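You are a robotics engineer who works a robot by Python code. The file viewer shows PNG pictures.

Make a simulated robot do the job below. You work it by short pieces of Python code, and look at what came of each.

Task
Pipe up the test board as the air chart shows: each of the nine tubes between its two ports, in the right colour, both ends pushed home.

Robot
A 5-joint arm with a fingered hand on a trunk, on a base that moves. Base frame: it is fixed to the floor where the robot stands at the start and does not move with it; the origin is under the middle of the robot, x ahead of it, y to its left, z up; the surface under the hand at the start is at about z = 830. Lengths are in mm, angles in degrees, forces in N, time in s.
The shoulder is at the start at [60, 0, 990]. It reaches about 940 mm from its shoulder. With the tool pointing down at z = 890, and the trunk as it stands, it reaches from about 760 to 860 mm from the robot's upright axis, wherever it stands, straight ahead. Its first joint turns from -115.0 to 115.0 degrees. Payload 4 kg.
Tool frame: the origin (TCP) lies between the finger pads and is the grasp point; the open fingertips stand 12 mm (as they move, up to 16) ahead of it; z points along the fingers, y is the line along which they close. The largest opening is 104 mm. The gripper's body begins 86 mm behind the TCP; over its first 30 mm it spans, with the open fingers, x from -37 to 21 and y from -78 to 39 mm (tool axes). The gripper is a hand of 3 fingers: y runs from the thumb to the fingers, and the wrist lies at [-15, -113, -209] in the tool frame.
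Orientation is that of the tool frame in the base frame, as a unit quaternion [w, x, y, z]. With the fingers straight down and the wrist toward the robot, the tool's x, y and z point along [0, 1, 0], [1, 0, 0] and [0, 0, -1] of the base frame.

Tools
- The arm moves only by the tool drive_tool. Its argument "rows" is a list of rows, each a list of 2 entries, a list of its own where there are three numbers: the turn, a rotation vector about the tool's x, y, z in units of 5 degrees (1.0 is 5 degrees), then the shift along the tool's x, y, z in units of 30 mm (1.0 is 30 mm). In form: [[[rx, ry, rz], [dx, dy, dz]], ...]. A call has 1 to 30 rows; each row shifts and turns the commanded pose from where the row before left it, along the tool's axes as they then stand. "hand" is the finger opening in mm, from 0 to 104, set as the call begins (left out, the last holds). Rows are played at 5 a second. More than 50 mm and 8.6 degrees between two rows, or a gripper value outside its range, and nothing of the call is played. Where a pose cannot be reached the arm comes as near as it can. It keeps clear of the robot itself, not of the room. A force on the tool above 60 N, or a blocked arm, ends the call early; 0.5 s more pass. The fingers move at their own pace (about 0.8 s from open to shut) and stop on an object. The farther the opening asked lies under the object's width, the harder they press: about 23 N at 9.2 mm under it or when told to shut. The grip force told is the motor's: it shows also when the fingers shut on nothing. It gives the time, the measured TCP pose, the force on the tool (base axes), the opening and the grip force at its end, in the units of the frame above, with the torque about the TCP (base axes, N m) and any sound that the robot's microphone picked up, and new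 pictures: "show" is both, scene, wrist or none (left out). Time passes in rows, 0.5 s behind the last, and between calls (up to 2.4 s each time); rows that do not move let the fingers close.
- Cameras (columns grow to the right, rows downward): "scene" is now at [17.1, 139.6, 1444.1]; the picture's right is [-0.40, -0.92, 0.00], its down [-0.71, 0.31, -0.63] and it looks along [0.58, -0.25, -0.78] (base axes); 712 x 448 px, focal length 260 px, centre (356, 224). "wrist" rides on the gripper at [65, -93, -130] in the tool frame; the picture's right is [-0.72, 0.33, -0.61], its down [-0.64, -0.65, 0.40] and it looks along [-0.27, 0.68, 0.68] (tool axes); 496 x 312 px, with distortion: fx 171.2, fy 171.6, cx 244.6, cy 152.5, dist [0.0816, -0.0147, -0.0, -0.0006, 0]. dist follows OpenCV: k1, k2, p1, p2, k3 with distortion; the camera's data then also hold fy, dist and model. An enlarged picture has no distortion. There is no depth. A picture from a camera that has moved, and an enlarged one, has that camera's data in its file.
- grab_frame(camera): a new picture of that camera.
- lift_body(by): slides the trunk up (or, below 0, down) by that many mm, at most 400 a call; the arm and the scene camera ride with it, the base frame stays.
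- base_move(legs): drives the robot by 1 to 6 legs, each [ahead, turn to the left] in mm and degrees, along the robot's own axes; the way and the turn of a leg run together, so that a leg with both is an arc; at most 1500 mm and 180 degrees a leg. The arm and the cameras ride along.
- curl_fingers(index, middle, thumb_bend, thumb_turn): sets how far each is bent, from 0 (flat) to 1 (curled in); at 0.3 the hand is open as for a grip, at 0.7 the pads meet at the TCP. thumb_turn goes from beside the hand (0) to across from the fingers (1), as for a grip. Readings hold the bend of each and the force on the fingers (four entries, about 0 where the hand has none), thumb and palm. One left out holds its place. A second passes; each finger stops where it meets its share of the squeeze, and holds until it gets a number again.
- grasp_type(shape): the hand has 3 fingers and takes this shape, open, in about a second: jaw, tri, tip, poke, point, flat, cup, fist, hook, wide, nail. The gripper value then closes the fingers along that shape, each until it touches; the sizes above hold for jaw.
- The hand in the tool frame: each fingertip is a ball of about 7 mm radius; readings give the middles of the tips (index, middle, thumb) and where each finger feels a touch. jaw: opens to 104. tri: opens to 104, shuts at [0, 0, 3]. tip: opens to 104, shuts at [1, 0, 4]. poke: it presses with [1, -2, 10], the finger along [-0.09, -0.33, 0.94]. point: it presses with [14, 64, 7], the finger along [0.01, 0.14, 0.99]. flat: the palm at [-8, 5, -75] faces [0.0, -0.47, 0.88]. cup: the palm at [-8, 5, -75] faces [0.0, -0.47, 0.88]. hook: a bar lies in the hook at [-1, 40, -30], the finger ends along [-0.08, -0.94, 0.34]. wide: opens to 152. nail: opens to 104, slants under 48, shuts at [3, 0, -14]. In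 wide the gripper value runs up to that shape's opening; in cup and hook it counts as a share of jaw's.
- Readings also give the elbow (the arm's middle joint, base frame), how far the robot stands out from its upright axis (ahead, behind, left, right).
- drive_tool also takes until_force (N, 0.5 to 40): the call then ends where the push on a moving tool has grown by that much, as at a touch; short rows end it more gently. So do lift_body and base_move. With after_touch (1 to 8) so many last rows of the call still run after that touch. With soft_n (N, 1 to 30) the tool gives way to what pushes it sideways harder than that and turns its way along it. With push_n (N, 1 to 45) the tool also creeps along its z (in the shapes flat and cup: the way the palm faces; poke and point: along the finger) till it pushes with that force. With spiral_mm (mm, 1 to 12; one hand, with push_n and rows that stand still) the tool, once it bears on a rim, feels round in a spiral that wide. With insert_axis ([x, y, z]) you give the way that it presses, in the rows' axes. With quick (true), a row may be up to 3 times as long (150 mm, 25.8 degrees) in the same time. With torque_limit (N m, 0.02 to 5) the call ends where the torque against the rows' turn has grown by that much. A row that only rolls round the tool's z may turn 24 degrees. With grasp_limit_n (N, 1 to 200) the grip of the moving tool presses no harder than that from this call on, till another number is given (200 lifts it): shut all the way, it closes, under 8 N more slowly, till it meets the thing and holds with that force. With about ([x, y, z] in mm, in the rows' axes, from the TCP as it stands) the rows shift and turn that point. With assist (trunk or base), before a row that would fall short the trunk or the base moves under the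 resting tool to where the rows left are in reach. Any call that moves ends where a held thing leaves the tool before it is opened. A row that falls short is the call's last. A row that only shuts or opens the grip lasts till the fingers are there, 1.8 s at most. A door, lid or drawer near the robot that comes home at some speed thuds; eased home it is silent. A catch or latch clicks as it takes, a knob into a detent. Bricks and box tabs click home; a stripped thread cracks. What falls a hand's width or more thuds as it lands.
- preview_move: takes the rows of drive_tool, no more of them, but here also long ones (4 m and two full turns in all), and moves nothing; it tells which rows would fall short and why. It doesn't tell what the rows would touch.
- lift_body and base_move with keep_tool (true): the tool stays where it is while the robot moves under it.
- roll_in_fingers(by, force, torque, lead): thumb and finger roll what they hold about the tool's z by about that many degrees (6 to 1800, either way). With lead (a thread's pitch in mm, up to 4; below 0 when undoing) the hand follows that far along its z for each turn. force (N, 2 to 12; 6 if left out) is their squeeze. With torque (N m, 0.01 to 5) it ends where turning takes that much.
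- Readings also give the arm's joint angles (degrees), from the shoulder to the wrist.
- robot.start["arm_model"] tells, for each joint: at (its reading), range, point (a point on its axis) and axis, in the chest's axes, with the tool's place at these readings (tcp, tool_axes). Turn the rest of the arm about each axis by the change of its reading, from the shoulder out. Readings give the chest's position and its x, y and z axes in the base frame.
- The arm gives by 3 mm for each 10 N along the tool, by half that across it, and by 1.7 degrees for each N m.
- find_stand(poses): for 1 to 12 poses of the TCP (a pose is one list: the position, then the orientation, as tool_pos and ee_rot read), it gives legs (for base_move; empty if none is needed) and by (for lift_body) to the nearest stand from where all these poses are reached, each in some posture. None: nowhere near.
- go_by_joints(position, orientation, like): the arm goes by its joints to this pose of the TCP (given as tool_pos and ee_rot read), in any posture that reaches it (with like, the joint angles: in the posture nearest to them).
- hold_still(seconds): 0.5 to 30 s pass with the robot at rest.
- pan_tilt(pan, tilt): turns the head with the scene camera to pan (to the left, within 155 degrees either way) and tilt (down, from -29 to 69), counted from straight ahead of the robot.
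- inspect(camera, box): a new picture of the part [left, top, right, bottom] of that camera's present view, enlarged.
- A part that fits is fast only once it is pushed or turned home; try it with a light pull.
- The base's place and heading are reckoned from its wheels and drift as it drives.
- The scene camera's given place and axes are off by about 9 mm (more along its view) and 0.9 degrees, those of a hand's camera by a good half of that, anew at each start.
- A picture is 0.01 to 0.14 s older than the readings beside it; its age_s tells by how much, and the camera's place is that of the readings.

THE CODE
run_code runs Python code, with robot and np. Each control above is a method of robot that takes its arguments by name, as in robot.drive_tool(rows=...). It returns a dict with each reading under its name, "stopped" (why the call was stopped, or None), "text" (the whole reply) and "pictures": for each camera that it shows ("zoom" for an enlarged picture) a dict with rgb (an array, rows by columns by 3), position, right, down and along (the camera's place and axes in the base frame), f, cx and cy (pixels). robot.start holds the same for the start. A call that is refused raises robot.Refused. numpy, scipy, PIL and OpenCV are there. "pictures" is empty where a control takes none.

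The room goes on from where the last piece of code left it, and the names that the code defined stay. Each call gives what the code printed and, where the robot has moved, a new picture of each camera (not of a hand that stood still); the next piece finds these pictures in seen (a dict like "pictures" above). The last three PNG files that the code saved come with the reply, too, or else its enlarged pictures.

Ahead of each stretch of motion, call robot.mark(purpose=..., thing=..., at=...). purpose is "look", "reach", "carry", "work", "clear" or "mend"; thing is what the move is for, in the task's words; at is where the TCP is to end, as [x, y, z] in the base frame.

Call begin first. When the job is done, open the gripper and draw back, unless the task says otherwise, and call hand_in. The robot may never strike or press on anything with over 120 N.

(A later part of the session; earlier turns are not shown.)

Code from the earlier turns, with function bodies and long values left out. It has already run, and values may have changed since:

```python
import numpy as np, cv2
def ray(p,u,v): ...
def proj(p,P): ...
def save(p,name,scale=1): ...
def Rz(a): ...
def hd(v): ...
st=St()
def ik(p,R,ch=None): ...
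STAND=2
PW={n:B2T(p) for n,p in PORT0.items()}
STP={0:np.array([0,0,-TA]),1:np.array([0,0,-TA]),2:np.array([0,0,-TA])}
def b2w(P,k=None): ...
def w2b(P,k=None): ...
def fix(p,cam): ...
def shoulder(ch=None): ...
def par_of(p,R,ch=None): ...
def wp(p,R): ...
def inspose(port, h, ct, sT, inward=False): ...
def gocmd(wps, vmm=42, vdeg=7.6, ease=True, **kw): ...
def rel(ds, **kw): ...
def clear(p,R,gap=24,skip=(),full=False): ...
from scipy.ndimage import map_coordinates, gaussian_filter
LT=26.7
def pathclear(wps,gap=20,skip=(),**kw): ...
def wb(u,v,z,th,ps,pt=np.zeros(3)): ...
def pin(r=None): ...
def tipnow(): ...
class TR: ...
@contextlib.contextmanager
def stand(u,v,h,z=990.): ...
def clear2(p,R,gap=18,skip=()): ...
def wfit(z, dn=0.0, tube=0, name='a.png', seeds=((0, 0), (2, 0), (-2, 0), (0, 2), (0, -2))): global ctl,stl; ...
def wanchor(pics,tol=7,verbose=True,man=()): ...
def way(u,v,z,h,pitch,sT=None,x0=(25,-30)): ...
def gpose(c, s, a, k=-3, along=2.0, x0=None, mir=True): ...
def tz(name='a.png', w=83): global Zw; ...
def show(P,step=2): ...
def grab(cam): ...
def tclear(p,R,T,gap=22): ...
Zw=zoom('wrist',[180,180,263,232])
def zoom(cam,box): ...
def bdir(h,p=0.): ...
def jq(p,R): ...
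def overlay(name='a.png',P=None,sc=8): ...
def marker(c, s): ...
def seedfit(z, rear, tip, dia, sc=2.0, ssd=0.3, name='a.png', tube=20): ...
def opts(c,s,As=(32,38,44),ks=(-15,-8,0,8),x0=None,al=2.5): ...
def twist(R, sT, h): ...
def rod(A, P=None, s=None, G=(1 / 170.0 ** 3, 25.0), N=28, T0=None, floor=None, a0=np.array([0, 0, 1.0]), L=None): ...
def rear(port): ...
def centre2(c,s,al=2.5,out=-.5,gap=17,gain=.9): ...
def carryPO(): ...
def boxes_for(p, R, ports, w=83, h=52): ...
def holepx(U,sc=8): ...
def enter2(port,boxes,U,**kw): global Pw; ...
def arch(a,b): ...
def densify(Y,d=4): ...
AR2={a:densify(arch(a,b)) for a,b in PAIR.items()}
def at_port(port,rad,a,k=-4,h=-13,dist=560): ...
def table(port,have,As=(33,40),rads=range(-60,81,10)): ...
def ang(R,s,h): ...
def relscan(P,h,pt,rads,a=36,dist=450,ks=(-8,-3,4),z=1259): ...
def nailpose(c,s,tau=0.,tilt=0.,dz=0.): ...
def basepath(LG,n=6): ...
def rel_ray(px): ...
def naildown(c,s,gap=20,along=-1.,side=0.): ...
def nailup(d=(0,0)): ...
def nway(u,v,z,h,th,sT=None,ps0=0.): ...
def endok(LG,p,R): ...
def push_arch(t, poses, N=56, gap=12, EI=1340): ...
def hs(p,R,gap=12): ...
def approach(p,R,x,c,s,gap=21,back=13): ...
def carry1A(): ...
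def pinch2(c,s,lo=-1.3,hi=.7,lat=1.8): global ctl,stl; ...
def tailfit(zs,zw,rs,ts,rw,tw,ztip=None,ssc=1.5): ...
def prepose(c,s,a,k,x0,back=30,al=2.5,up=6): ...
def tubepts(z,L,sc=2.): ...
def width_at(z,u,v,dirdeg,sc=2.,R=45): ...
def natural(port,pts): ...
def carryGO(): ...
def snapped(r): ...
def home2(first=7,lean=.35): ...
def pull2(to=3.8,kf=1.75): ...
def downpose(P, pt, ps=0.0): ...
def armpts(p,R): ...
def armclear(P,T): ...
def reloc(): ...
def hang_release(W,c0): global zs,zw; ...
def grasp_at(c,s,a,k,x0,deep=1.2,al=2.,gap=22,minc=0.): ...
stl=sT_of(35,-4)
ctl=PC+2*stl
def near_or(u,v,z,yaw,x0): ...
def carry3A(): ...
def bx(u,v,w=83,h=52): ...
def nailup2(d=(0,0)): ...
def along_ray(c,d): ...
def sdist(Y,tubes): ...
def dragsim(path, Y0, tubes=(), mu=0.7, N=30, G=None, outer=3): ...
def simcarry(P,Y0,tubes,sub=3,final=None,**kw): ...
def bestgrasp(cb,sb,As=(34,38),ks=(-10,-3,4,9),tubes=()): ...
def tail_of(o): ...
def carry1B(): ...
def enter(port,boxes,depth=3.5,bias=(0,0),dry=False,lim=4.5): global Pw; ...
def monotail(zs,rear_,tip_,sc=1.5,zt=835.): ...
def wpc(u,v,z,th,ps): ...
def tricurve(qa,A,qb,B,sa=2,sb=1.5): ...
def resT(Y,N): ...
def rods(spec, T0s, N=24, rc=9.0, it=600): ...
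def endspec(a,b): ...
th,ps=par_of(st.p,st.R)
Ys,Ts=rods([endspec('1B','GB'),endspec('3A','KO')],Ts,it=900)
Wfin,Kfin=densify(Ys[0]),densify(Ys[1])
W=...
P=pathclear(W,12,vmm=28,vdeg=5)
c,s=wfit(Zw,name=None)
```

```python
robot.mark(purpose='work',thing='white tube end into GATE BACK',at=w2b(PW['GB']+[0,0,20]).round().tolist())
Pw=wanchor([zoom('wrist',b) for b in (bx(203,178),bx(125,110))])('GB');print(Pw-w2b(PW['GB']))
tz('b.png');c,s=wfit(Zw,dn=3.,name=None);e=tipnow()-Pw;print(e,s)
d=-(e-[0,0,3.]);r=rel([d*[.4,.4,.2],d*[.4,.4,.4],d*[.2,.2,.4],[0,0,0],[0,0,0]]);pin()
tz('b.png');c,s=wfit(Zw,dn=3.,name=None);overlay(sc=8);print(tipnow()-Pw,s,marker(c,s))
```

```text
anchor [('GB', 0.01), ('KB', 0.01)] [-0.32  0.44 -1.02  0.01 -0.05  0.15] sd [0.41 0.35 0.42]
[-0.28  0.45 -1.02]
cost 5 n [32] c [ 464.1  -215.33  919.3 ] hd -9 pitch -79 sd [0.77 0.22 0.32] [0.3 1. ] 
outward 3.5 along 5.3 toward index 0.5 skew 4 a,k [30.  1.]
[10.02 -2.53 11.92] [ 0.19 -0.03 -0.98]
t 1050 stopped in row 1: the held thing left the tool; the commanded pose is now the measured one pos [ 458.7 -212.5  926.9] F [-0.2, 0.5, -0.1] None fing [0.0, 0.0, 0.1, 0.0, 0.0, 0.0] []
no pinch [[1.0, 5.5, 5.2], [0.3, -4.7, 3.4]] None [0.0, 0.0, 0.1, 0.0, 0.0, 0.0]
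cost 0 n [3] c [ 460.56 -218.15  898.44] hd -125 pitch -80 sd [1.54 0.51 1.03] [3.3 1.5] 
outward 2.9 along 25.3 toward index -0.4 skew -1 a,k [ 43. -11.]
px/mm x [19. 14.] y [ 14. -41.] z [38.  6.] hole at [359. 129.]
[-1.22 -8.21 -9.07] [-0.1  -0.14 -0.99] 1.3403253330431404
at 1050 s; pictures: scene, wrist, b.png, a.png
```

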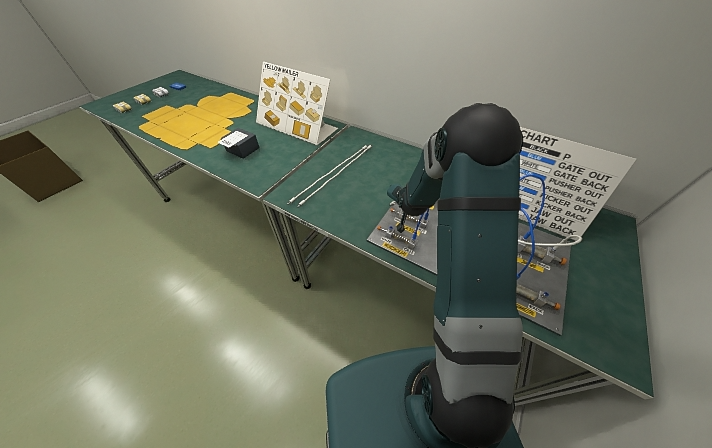

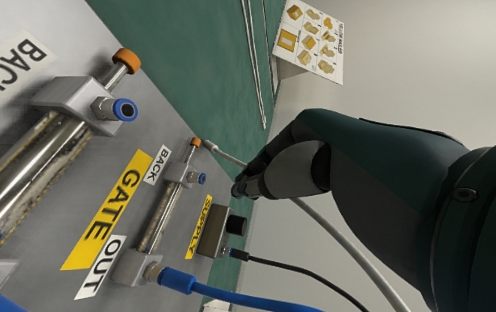

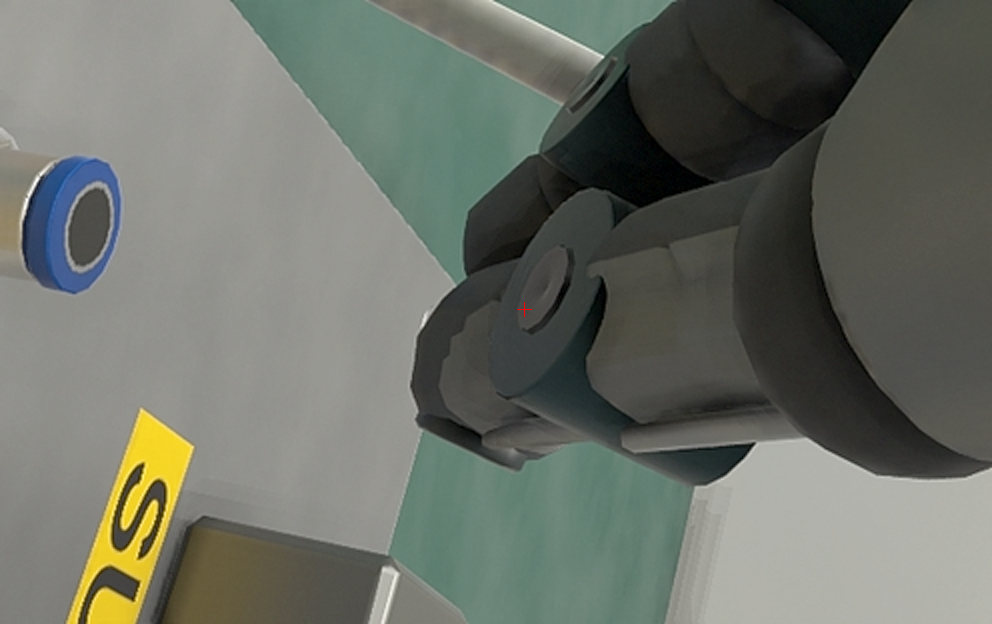

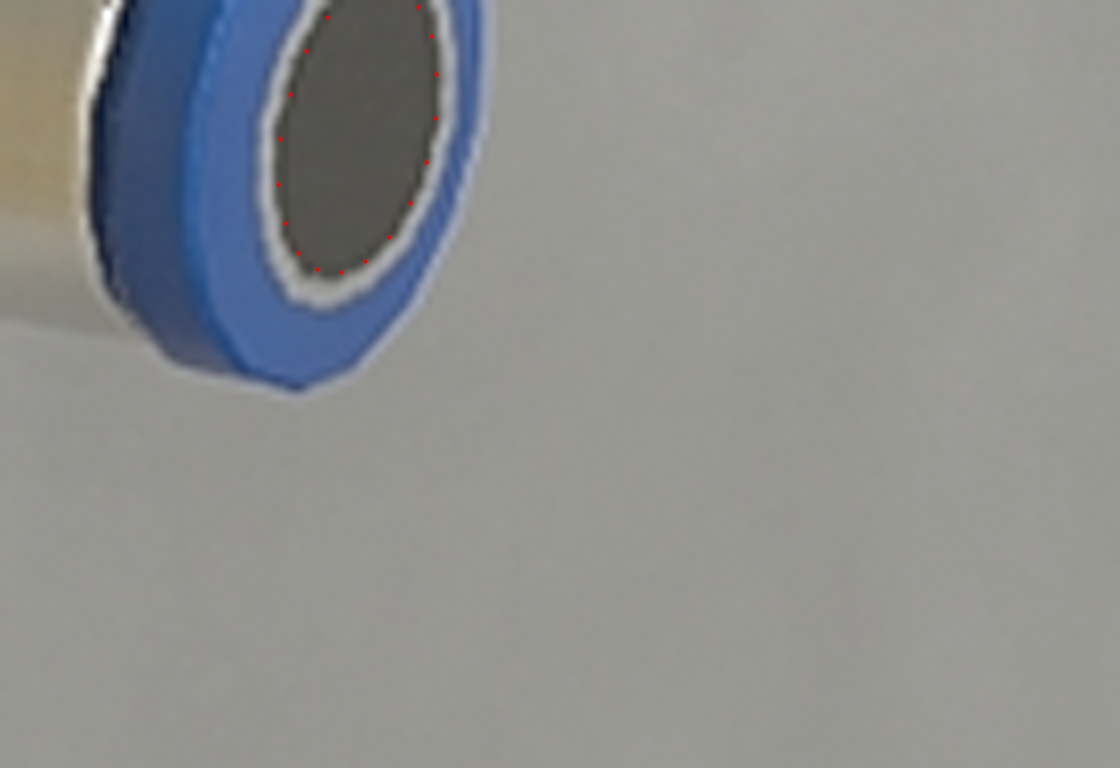

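```python
Wf=fix(grab('wrist'),'wrist');save(Wf,'a.png',2);zw=zoom('wrist',bx(215,150));save(zw,'b.png',2)
S=fix(grab('scene'),'scene');zs=zoom('scene',[345,165,464,240]);save(zs,'c.png',1.5)
```

```text
at 1052 s; pictures: a.png, b.png, c.png
```

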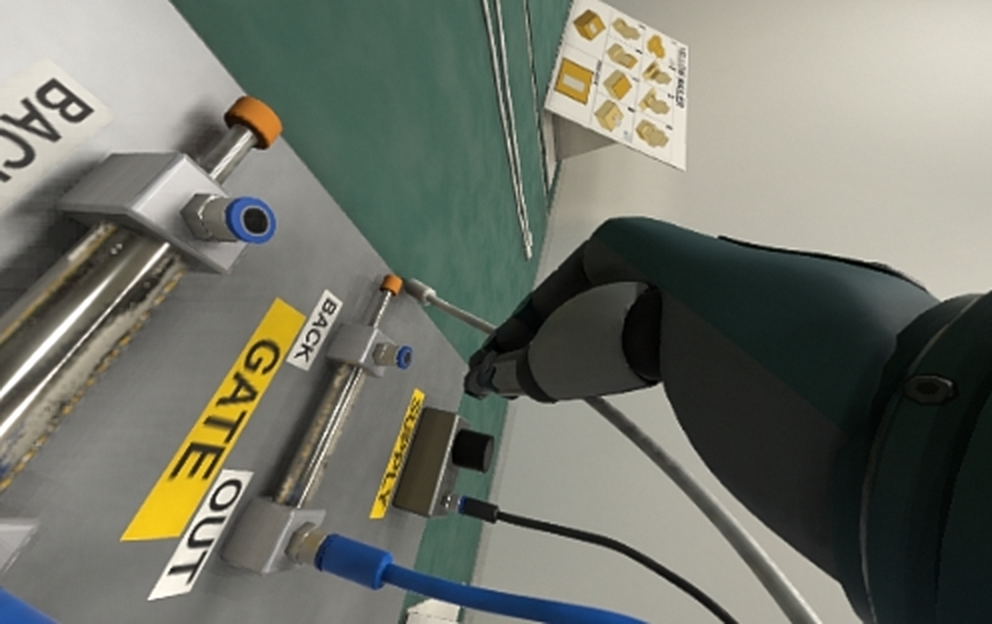

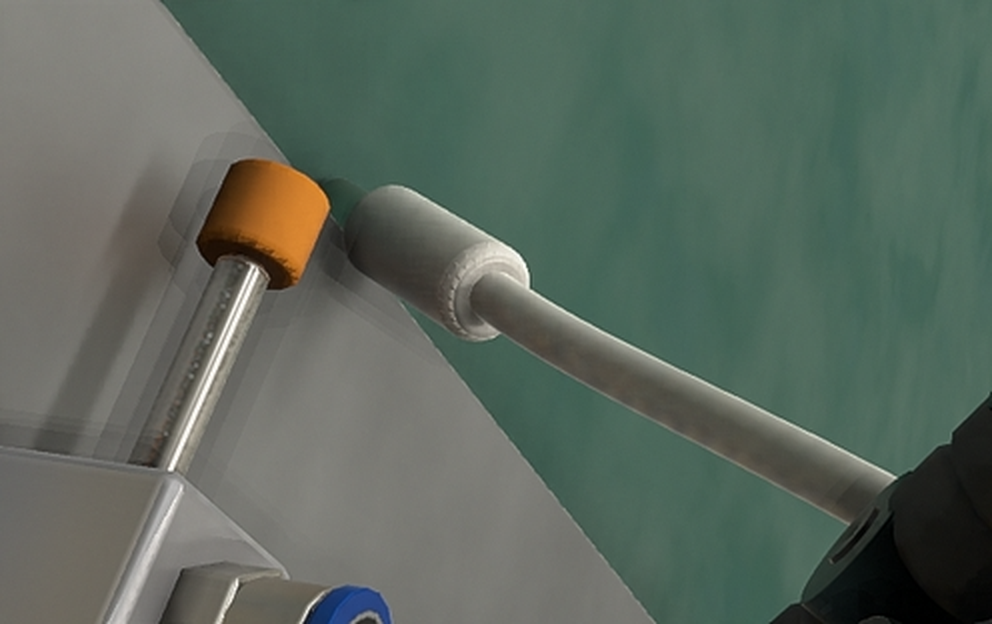

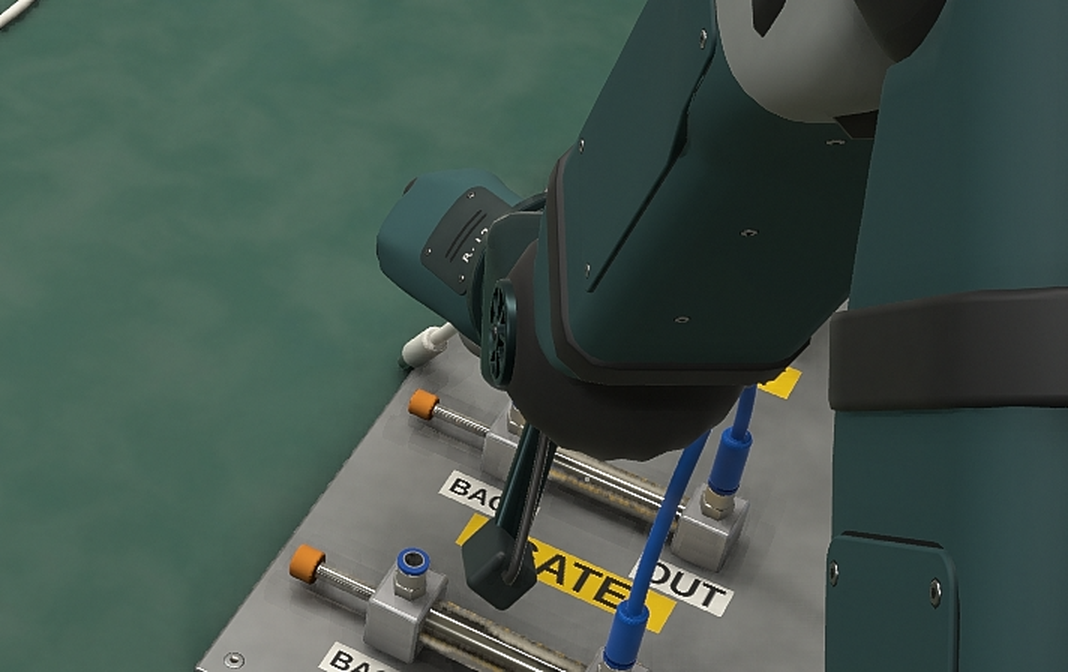

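```python
c,s=tailfit(zs,zw,(436,340),(401,364),(485,293),(325,196),ztip=832)
print(bestgrasp(b2w(c),Rz(STP[STAND][2])@s,As=(34,38,42),ks=(-10,-3,4,9)))
opts(c,s,As=(36,),ks=(-10,-3,4,9))
q=fix(zw,'wrist')
for u_ in ((495,330),(600,405),(700,495),(810,620)):
    o_,d=ray(Wf,u_[0]/2,u_[1]/2);print(u_,[b2w(o_+d*t).round().tolist() for t in (180,200,220)])
```

```text
fit cost 0.6
cost 34 n [48, 59] c [ 489.73 -157.54  855.5 ] hd 55 pitch -58 sd [0.23 0.15 0.25] [0.4 0.3] 
[ 499.07 -166.07  855.5 ] hd 58 pitch -58 rad 32 dist 661
[(-0.0, 34, 4, [105.0, 108.0], []), (-0.7, 34, 9, [101.0, 101.0], []), (-5.6, 34, 9, [21.0, -37.0], [])]
36 -10 [  4. -28.] (True, [7, 66, 104, -76, -28]) (-2.4, -18.8, [68.0, -100.0, -137.0])
36 -3 [ 10. -32.] (True, [7, 62, 105, -68, -32]) (-2.4, -9.0, [0.0, -23.0, -18.0])
36 4 [ 15. -36.] (True, [7, 59, 105, -59, -36]) (-2.2, -7.1, [0.0, -21.0, -13.0])
36 9 [ 19. -40.] (True, [7, 58, 105, -53, -40]) (-1.8, -5.4, [0.0, -21.0, -13.0])
36 9 [102. 100.] (True, [11, 79, 30, 83, 100]) (-0.1, 5.6, [2.0, 32.0, -15.0])
(495, 330) [[467.0, -202.0, 928.0], [484.0, -194.0, 922.0], [502.0, -187.0, 916.0]]
(600, 405) [[484.0, -226.0, 982.0], [503.0, -221.0, 983.0], [522.0, -216.0, 983.0]]
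(700, 495) [[484.0, -253.0, 1021.0], [503.0, -251.0, 1026.0], [522.0, -249.0, 1031.0]]
(810, 620) [[477.0, -280.0, 1047.0], [495.0, -281.0, 1054.0], [514.0, -282.0, 1062.0]]
at 1052 s; pictures: d.png
```

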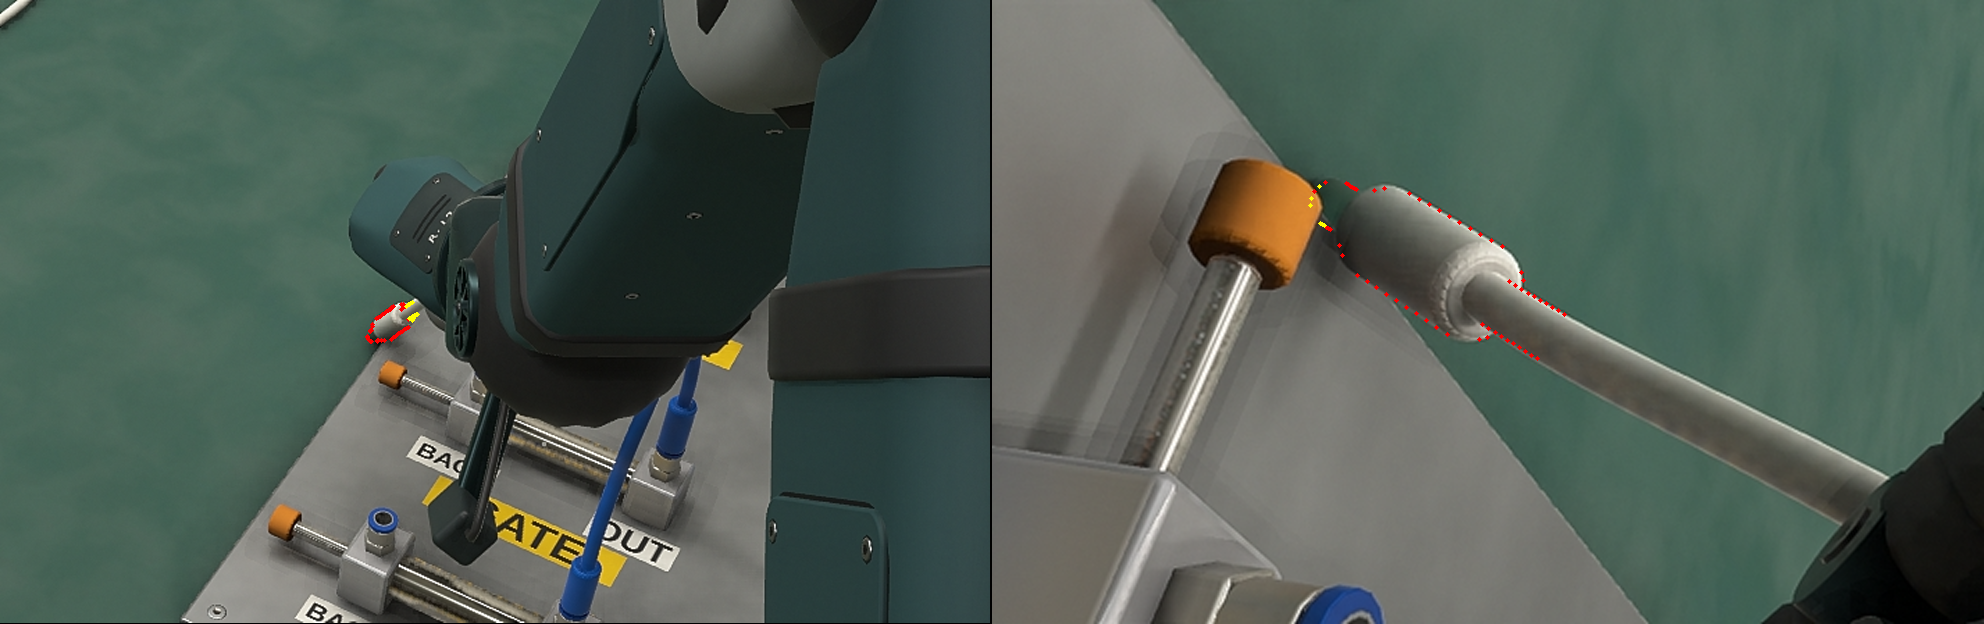

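```python
for al in (3,6):
  for a in (28,33,38,44):
    for k in (0,8,14,20):
      for p,R,x in gpose(c,s,a,k,al,x0=(20,-40)):
        if jq(p,R)[0]:
            d,H,Wp=clear(p,R,17,full=True);j=d.argmin();print(al,a,k,x.round(),clear2(p,R,17),Wp[j].round(),'y up %.2f'%R[2,1])
```

```text
3 28 0 [ 17. -23.] (-3.9, -7.8, [0.0, -22.0, -13.0]) [ 478. -184.  860.] y up 0.53
3 28 8 [ 24. -27.] (-3.4, -4.3, [0.0, -22.0, -13.0]) [ 479. -184.  863.] y up 0.40
3 28 14 [ 29. -31.] (-2.1, -1.8, [0.0, -22.0, -13.0]) [ 483. -183.  862.] y up 0.30
3 28 20 [ 33. -37.] (-0.2, 0.7, [0.0, -22.0, -13.0]) [ 484. -183.  864.] y up 0.20
3 33 0 [ 14. -30.] (-3.1, -8.1, [0.0, -22.0, -13.0]) [ 478. -185.  859.] y up 0.53
3 33 8 [ 21. -35.] (-2.6, -5.3, [0.0, -22.0, -13.0]) [ 479. -185.  862.] y up 0.40
3 33 14 [ 25. -40.] (-1.6, -2.7, [0.0, -22.0, -13.0]) [ 480. -185.  864.] y up 0.30
3 33 20 [ 29. -46.] (0.1, -0.3, [0.0, -22.0, -13.0]) [ 481. -185.  867.] y up 0.19
3 38 0 [ 11. -36.] (-2.4, -8.0, [0.0, -24.0, -18.0]) [ 474. -187.  860.] y up 0.52
3 38 8 [ 17. -42.] (-1.9, -6.0, [0.0, -22.0, -13.0]) [ 480. -186.  861.] y up 0.39
3 38 14 [ 21. -47.] (-1.2, -3.7, [0.0, -22.0, -13.0]) [ 480. -186.  863.] y up 0.29
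3 38 20 [ 25. -53.] (0.2, -1.3, [0.0, -22.0, -13.0]) [ 481. -186.  866.] y up 0.18
3 44 0 [  7. -43.] (-1.6, -24.9, [68.0, -100.0, -137.0]) [ 323. -221.  836.] y up 0.51
3 44 8 [ 12. -49.] (-1.2, -12.3, [68.0, -100.0, -137.0]) [ 324. -227.  849.] y up 0.38
3 44 14 [ 16. -54.] (-0.7, -4.7, [0.0, -22.0, -13.0]) [ 481. -187.  862.] y up 0.28
3 44 20 [ 20. -60.] (0.3, -2.5, [0.0, -22.0, -13.0]) [ 481. -187.  864.] y up 0.17
6 28 0 [ 17. -23.] (-4.8, -5.2, [0.0, -22.0, -13.0]) [ 477. -186.  862.] y up 0.53
6 28 8 [ 24. -27.] (-3.1, -1.8, [0.0, -22.0, -13.0]) [ 482. -184.  862.] y up 0.40
6 28 14 [ 29. -31.] (-1.2, 0.6, [0.0, -22.0, -13.0]) [ 482. -184.  864.] y up 0.30
6 28 20 [ 34. -37.] (1.1, 3.0, [0.0, -22.0, -13.0]) [ 483. -185.  866.] y up 0.20
6 33 0 [ 14. -30.] (-4.0, -6.2, [0.0, -22.0, -13.0]) [ 478. -186.  861.] y up 0.53
6 33 8 [ 21. -35.] (-2.9, -2.9, [0.0, -22.0, -13.0]) [ 478. -187.  865.] y up 0.40
6 33 14 [ 25. -40.] (-1.1, -0.4, [0.0, -22.0, -13.0]) [ 483. -185.  864.] y up 0.30
6 33 20 [ 29. -46.] (1.0, 2.0, [0.0, -22.0, -13.0]) [ 484. -186.  866.] y up 0.19
6 38 0 [ 11. -36.] (-3.3, -7.3, [0.0, -22.0, -13.0]) [ 478. -187.  860.] y up 0.52
6 38 8 [ 17. -42.] (-2.5, -4.0, [0.0, -22.0, -13.0]) [ 479. -187.  863.] y up 0.39
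6 38 14 [ 21. -47.] (-1.0, -1.5, [0.0, -22.0, -13.0]) [ 479. -187.  866.] y up 0.29
6 38 20 [ 25. -53.] (0.9, 0.9, [0.0, -22.0, -13.0]) [ 480. -188.  868.] y up 0.18
6 44 0 [  7. -43.] (-2.5, -22.2, [68.0, -100.0, -137.0]) [ 322. -222.  839.] y up 0.51
6 44 8 [ 12. -49.] (-2.0, -9.6, [68.0, -100.0, -137.0]) [ 323. -228.  851.] y up 0.38
6 44 14 [ 16. -54.] (-1.0, -2.9, [0.0, -22.0, -13.0]) [ 480. -188.  864.] y up 0.28
6 44 20 [ 20. -60.] (0.7, -0.5, [0.0, -22.0, -13.0]) [ 480. -188.  867.] y up 0.17
at 1052 s; pictures: none, as the robot has not moved
```

```python
cb,sb=b2w(c),Rz(STP[STAND][2])@s
for d in ((12,8),(20,0),(10,20),(25,15)):
    print(d,bestgrasp(cb+[d[0],d[1],-1],sb,As=(32,37),ks=(-3,4,9)))
for v in (-450,-380,-300,-220,-140):
    with stand(-150,v,30,st.cp[2]):
        print(v,'rad %.0f'%(hd(c-shoulder())+STP[STAND][2]),bestgrasp(cb,sb,As=(32,37),ks=(-8,-3,4,9)))
```

```text
(12, 8) [(0.5, 32, 9, [22.0, -34.0], []), (-1.8, 32, 9, [99.0, 103.0], []), (-2.0, 32, 4, [18.0, -31.0], [])]
(20, 0) [(0.5, 32, 9, [22.0, -33.0], []), (-1.2, 32, 4, [18.0, -30.0], []), (-1.8, 32, 9, [99.0, 103.0], [])]
(10, 20) [(-0.1, 32, 9, [22.0, -35.0], []), (-1.2, 32, 9, [99.0, 104.0], []), (-1.9, 37, 9, [18.0, -42.0], [])]
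(25, 15) [(0.5, 32, 9, [22.0, -34.0], []), (-0.9, 32, 4, [18.0, -31.0], []), (-7.1, 32, -3, [12.0, -27.0], [])]
-450 rad 23 [(-0.3, 32, 4, [105.0, 103.0], []), (-0.8, 37, 9, [104.0, 92.0], []), (-1.0, 32, 9, [100.0, 96.0], [])]
-380 rad 17 [(1.0, 32, -3, [112.0, 108.0], []), (-0.2, 37, 4, [109.0, 95.0], []), (-0.4, 32, 4, [106.0, 99.0], [])]
-300 rad 10 [(0.9, 32, -3, [114.0, 104.0], []), (-0.5, 32, 4, [107.0, 94.0], []), (-0.6, 37, 4, [111.0, 91.0], [])]
-220 rad 2 [(-0.8, 32, 4, [109.0, 90.0], []), (-1.1, 37, 4, [113.0, 87.0], []), (-1.2, 32, -3, [116.0, 100.0], [])]
-140 rad -5 [(-1.2, 32, 4, [111.0, 87.0], []), (-1.5, 37, 4, [116.0, 84.0], []), (-2.3, 32, 9, [106.0, 77.0], [])]
at 1052 s; pictures: none, as the robot has not moved
```

```python
T2=Ts.copy()
for Pt in densify(np.array([[471,-224,900],[490,-185,875],[499,-166,855.],[499.1,-166,850]]),15).tolist()+[[499,-166,855.]]*3:
    Ys,T2=rods([(rear('1B'),np.array(Pt),None),endspec('3A','KO')],T2,it=480)
print('hd %.0f pitch %.0f'%(hd(T2[0][-1]),np.degrees(np.arcsin(T2[0][-1][2]))));print(Ys[0][::3].round())
Wd=densify(Ys[0]);im=cv2.resize(Wf['rgb'],None,fx=2,fy=2,interpolation=cv2.INTER_CUBIC).copy()
for Pt in Wd[::2]:
    u=np.array(proj(Wf,w2b(Pt)))*2;cv2.circle(im,(int(u[0]),int(u[1])),2,(255,0,0),-1)
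save(im,'a.png');print(tclear(st.p,st.R,Wd,0))
zw2=zoom('wrist',[270,180,436,284]);save(zw2,'b.png',2)
```

```text
hd 23 pitch -50
[[ 455. -430.  926.]
 [ 446. -420.  980.]
 [ 425. -387. 1020.]
 [ 406. -337. 1036.]
 [ 400. -283. 1024.]
 [ 410. -238.  992.]
 [ 431. -206.  952.]
 [ 459. -184.  908.]
 [ 491. -169.  865.]]
(-20, [-1.0, -30.0, -86.0])
at 1054 s; pictures: a.png, b.png
```

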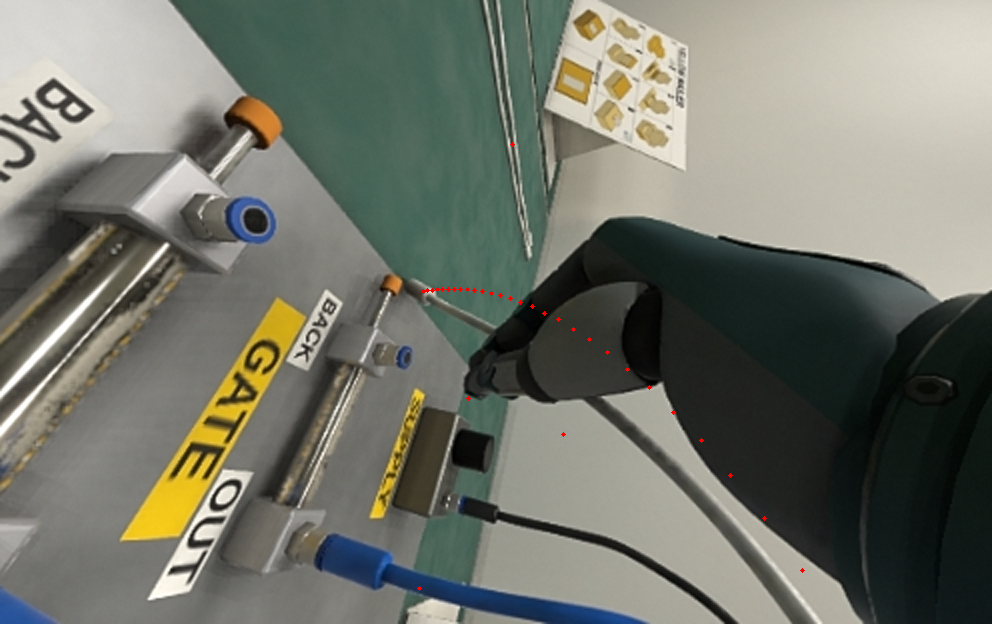

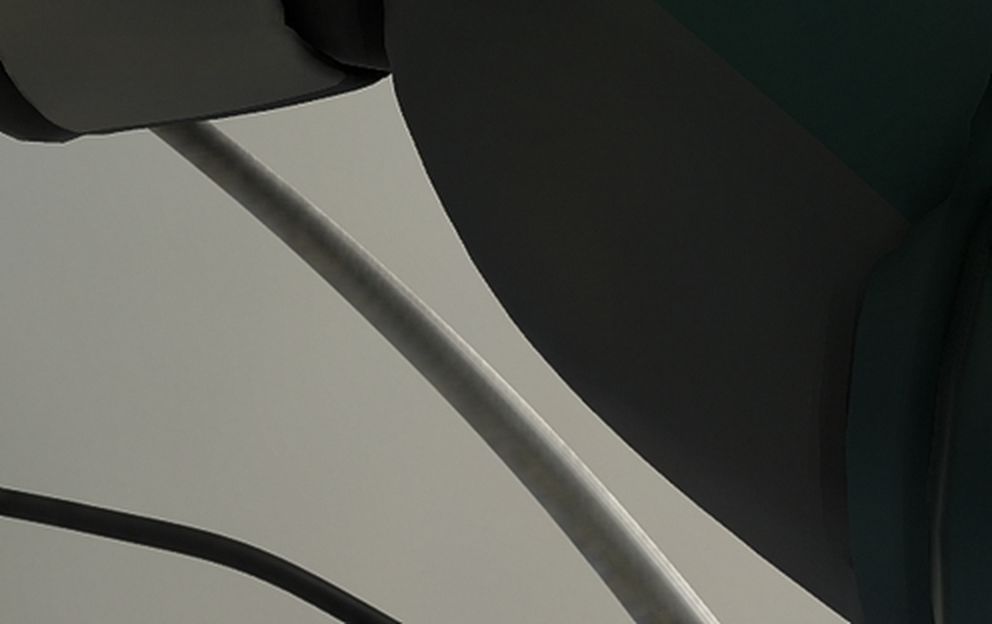

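```python
def tubedist(z,pts,half=30):
    # pts: centre points along the tube in the picture (scale 2); distance from its angular width
    q=fix(z,'wrist');im=gaussian_filter(np.sqrt(z['rgb'].astype(float)+4),(.6,.6,0));pts=np.array(pts,float)/2;out=[]
    for a,b in zip(pts,pts[1:]):
        t=(b-a)/np.linalg.norm(b-a);n=np.array([-t[1],t[0]]);E=[[],[]]
        for f in np.linspace(.1,.9,7):
            m=a+(b-a)*f;T=np.arange(-half,half,.25);X=m+T[:,None]*n;pr=np.stack([map_coordinates(im[...,i],X.T[::-1],order=1,mode='nearest') for i in range(3)],1)
            for sd,(bg,rng) in enumerate(((pr[:6].mean(0),range(len(T))),(pr[-6:].mean(0),range(len(T)-1,-1,-1)))):
                for i in rng:
                    if np.linalg.norm(pr[i]-bg)>1.1: E[sd].append(X[i]);break
        R_=[np.array([ray(q,*u)[1] for u in e]) for e in E];N_=[np.linalg.svd(r)[2][-1] for r in R_];mid=R_[0].mean(0)+R_[1].mean(0);mid/=np.linalg.norm(mid)
        ang=abs(np.arcsin(mid@N_[0]))+abs(np.arcsin(mid@N_[1]));D=6/ang;out.append(b2w(q['position']+mid*D));print(round(D),out[-1].round(),(st.R.T@(w2b(out[-1])-st.p)).round())
    return np.array(out)
A1=tubedist(zw,[(560,348),(680,405),(840,490)],half=22);A2=tubedist(zw2,[(230,165),(350,272),(470,390),(570,495),(650,590)],half=26)
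```

```text
214 [ 484. -185.  891.] [24. 38. 29.]
199 [ 479. -193.  910.] [12. 30. 13.]
158 [ 463. -239.  993.] [-43. -16. -52.]
154 [ 459. -250. 1007.] [-52. -27. -63.]
143 [ 448. -260. 1015.] [-52. -40. -74.]
141 [ 444. -267. 1022.] [-55. -48. -80.]
at 1054 s; pictures: none, as the robot has not moved
```

```python
for P_,h_,pt_ in (((241,-171,788),130,-53),((225,-175,785),135,-53),((205,-190,780),145,-53),((185,-215,775),155,-53),((330,-85,850),100,-45),((420,-110,853),90,-52),((470,-120,853),70,-52),((520,-125,853),70,-52)):
    print(P_,h_,pt_,bestgrasp(P_,bdir(h_+STP[STAND][2],pt_),As=(32,38),ks=(-8,-3,4,9)))
```

```text
Traceback (most recent call last):
  File "code611", line 2, in <module>
    print(P_,h_,pt_,bestgrasp(P_,bdir(h_+STP[STAND][2],pt_),As=(32,38),ks=(-8,-3,4,9)))
                    ~~~~~~~~~^^^^^^^^^^^^^^^^^^^^^^^^^^^^^^^^^^^^^^^^^^^^^^^^^^^^^^^^^
  File "code570", line 6, in bestgrasp
    if jq(p,R)[0]: o.append((min(clear2(p,R,18)[:2]),a,k,x.round().tolist(),[tclear(p,R,t,18)[0] for t in tubes]))
       ~~^^^^^
  File "code331", line 2, in jq
    def jq(p,R): q,_,ok=ik(p,R);return ok,q[[0,1,3,5,6]].round().astype(int).tolist()
                        ~~^^^^^
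  File "code9", line 28, in ik
    d2=wrap(A1-a1); d4=wrap(A2-a2-d2); d6=wrap(A3-a3-d2-d4)
                            ~~~~~^~~
ValueError: operands could not be broadcast together with shapes (4,3) (2,3)
at 1054 s; pictures: none, as the robot has not moved
```

```python
TB1,TB2=A1,A2
A1=np.degrees(np.arctan2(334.6,-67.9));A2=np.degrees(np.arctan2(-131.1,331.6));print(ik(st.p,st.R),st.q)
# names my helpers rely on
used=set()
import types
for n,f in list(globals().items()):
    if isinstance(f,types.FunctionType) and f.__code__.co_filename.startswith('code'):
        def rec(co):
            used.update(co.co_names)
            for k in co.co_consts:
                if isinstance(k,types.CodeType): rec(k)
        rec(f.__code__)
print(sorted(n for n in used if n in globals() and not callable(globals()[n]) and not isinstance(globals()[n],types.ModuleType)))
for P_,h_,pt_ in (((241,-171,788),130,-53),((225,-175,785),135,-53),((205,-190,780),145,-53),((185,-215,775),155,-53),((330,-85,850),100,-45),((420,-110,853),90,-52),((470,-120,853),70,-52),((520,-125,853),70,-52)):
    print(P_,h_,pt_,bestgrasp(P_,bdir(h_+STP[STAND][2],pt_),As=(32,38),ks=(-8,-3,4,9)))
```

```text
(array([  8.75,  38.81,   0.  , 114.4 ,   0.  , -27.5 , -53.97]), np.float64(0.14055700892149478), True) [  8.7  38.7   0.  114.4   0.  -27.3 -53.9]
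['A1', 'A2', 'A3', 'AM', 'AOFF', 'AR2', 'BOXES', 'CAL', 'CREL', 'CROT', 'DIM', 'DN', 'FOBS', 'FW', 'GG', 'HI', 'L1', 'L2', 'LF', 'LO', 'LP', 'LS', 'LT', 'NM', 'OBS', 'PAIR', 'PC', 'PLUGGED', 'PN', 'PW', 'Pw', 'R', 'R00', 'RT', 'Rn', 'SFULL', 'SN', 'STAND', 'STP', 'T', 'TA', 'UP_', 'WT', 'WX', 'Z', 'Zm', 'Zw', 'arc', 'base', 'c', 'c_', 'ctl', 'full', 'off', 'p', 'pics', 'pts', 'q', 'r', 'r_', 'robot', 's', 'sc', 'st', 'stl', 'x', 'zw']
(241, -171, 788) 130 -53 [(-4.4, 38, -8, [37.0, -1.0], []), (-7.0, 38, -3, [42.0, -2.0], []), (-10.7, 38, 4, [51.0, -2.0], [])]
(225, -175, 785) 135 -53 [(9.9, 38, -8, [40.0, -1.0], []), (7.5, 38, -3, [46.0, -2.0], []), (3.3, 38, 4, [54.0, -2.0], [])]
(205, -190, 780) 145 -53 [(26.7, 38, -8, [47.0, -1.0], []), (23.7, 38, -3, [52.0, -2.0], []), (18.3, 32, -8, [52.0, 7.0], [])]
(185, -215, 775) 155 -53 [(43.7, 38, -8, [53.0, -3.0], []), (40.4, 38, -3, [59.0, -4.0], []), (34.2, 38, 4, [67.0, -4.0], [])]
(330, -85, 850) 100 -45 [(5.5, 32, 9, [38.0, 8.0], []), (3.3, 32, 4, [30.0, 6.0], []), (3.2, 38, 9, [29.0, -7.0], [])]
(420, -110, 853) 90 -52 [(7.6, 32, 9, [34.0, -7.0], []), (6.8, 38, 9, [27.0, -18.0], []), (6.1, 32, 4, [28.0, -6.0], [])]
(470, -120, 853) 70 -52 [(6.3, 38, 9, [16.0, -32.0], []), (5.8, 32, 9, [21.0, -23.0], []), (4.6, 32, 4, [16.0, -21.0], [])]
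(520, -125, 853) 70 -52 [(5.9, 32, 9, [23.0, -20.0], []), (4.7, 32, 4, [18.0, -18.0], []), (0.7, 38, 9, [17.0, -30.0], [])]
at 1054 s; pictures: none, as the robot has not moved
```

```python
robot.mark(purpose='mend',thing='free end of the white 1B tube',at=st.p.round().tolist())
uy=st.R[:,1];r=rel([uy*4,uy*4,uy*3,[0,0,0],[0,0,0]],hand=50,grasp_limit_n=12);print(r['fingertips'])
Wf=fix(grab('wrist'),'wrist');save(Wf,'a.png',2);zw=zoom('wrist',[185,125,351,229]);save(zw,'b.png',2)
```

```text
t 1056 None pos [ 462.5 -202.3  927.3] F [0.0, -0.1, 0.2] [-0.41, -0.01, -0.03] fing [0.1, 0.1, 0.0, 0.0, 0.0, 0.0] []
[[0.2, 32.1, 3.9], [-9.1, -4.4, -46.4], [-0.7, -33.3, 2.6]]
at 1056 s; pictures: scene, wrist, a.png, b.png
```

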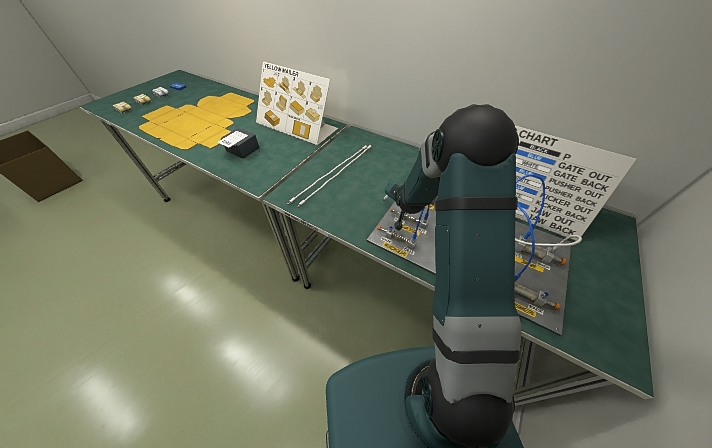

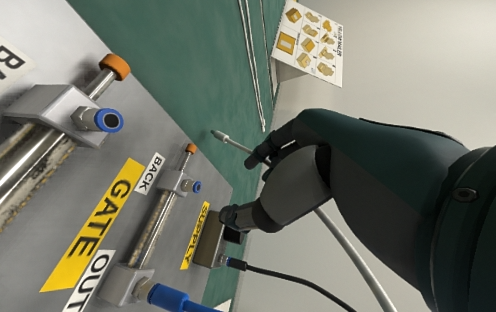

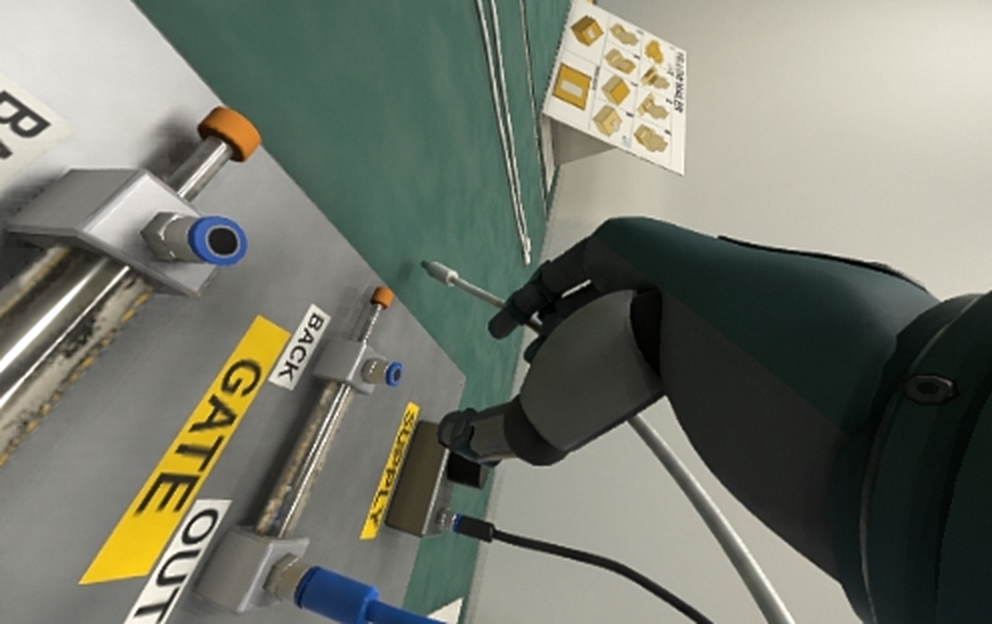

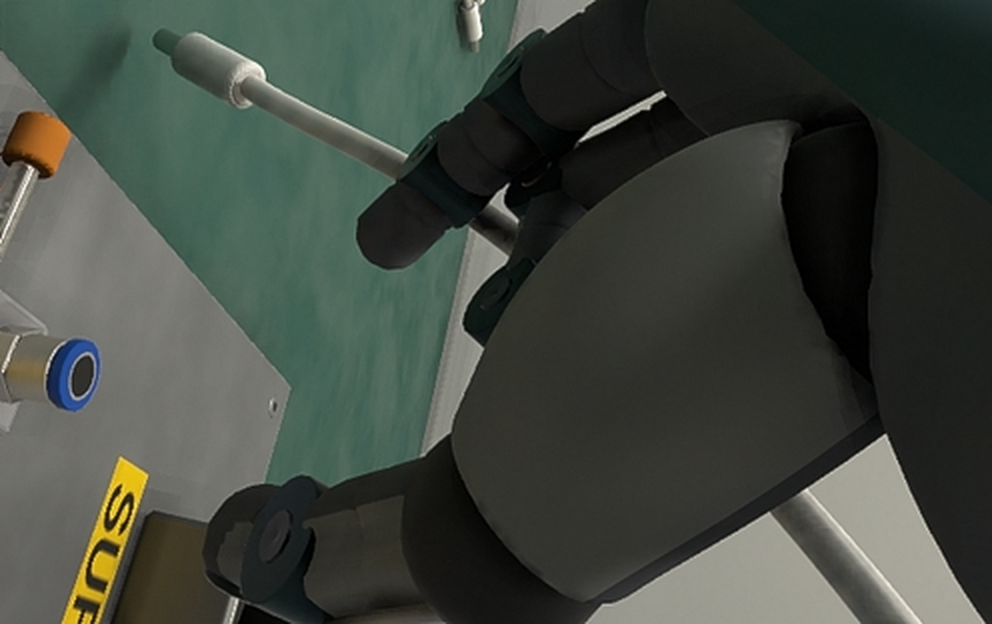

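```python
zw=zoom('wrist',bx(225,140));S=fix(grab('scene'),'scene');zs=zoom('scene',[345,160,464,235]);save(zs,'c.png',1.5);save(zw,'b.png',2)
zw2=zoom('wrist',[290,190,456,294]);save(zw2,'a.png',2)
```

```text
at 1056 s; pictures: c.png, b.png, a.png
```

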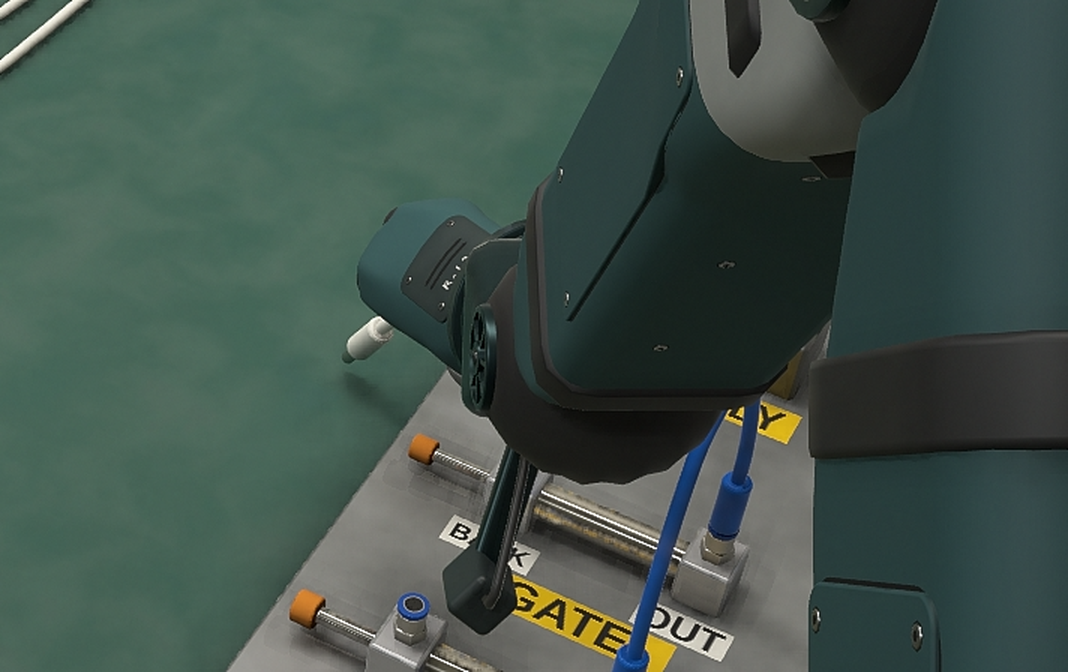

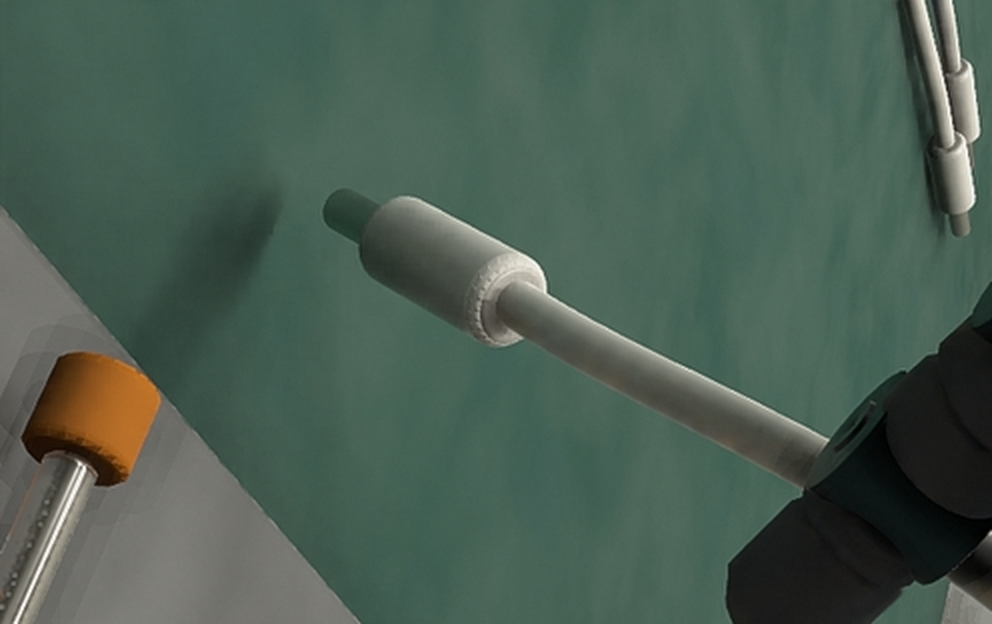

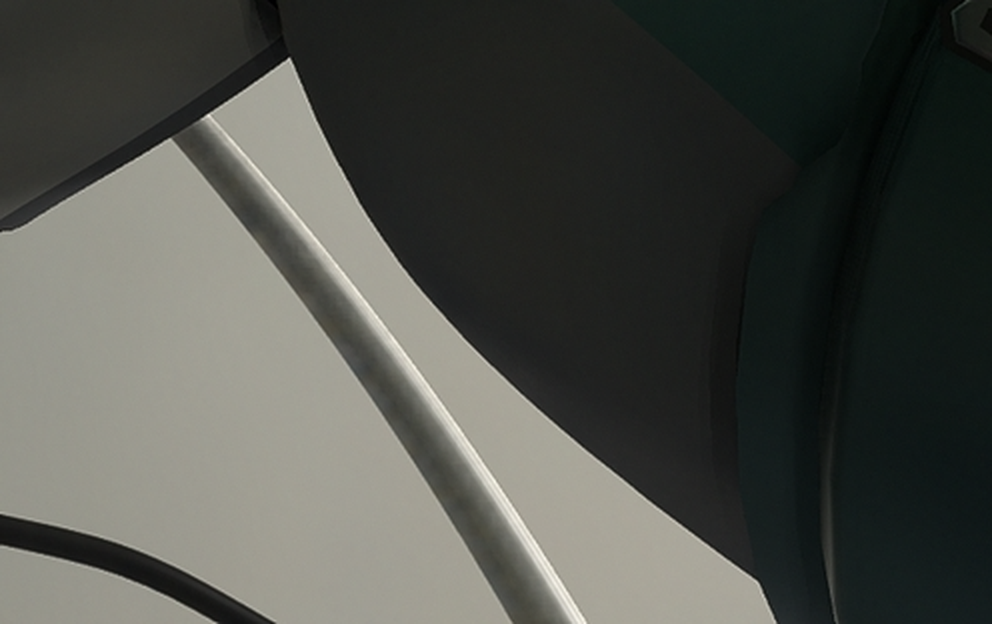

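```python
c,s=tailfit(zs,zw,(384,326),(345,359),(505,300),(338,208));print('tool',st.R.T@(c-st.p),st.R.T@s,(c+LT*s)[2])
TB1=tubedist(zw,[(560,332),(680,400),(800,460)],half=22);TB2=tubedist(zw2,[(215,160),(310,280),(420,420),(525,590)],half=26)
print(bestgrasp(b2w(c)-[0,0,8],Rz(STP[STAND][2])@s,As=(32,38),ks=(-8,-3,4,9)))
```

```text
fit cost 2.0
cost 21 n [58, 65] c [ 500.42 -125.6   863.82] hd 64 pitch -60 sd [0.16 0.11 0.17] [0.3 0.2] 
[ 508.36 -133.7   863.82] hd 66 pitch -60 rad 34 dist 686
tool [36.75 83.01 55.77] [0.54 0.47 0.7 ] 840.720550656083
250 [ 512. -143.  888.] [16. 76. 41.]
227 [ 500. -156.  910.] [ 7. 60. 20.]
155 [ 464. -234. 1004.] [-49. -21. -60.]
152 [ 461. -246. 1014.] [-56. -34. -68.]
149 [ 457. -259. 1022.] [-62. -47. -74.]
[(6.1, 32, 9, [26.0, -30.0], []), (3.6, 32, 4, [22.0, -27.0], []), (3.4, 38, 9, [21.0, -39.0], [])]
at 1056 s; pictures: d.png
```

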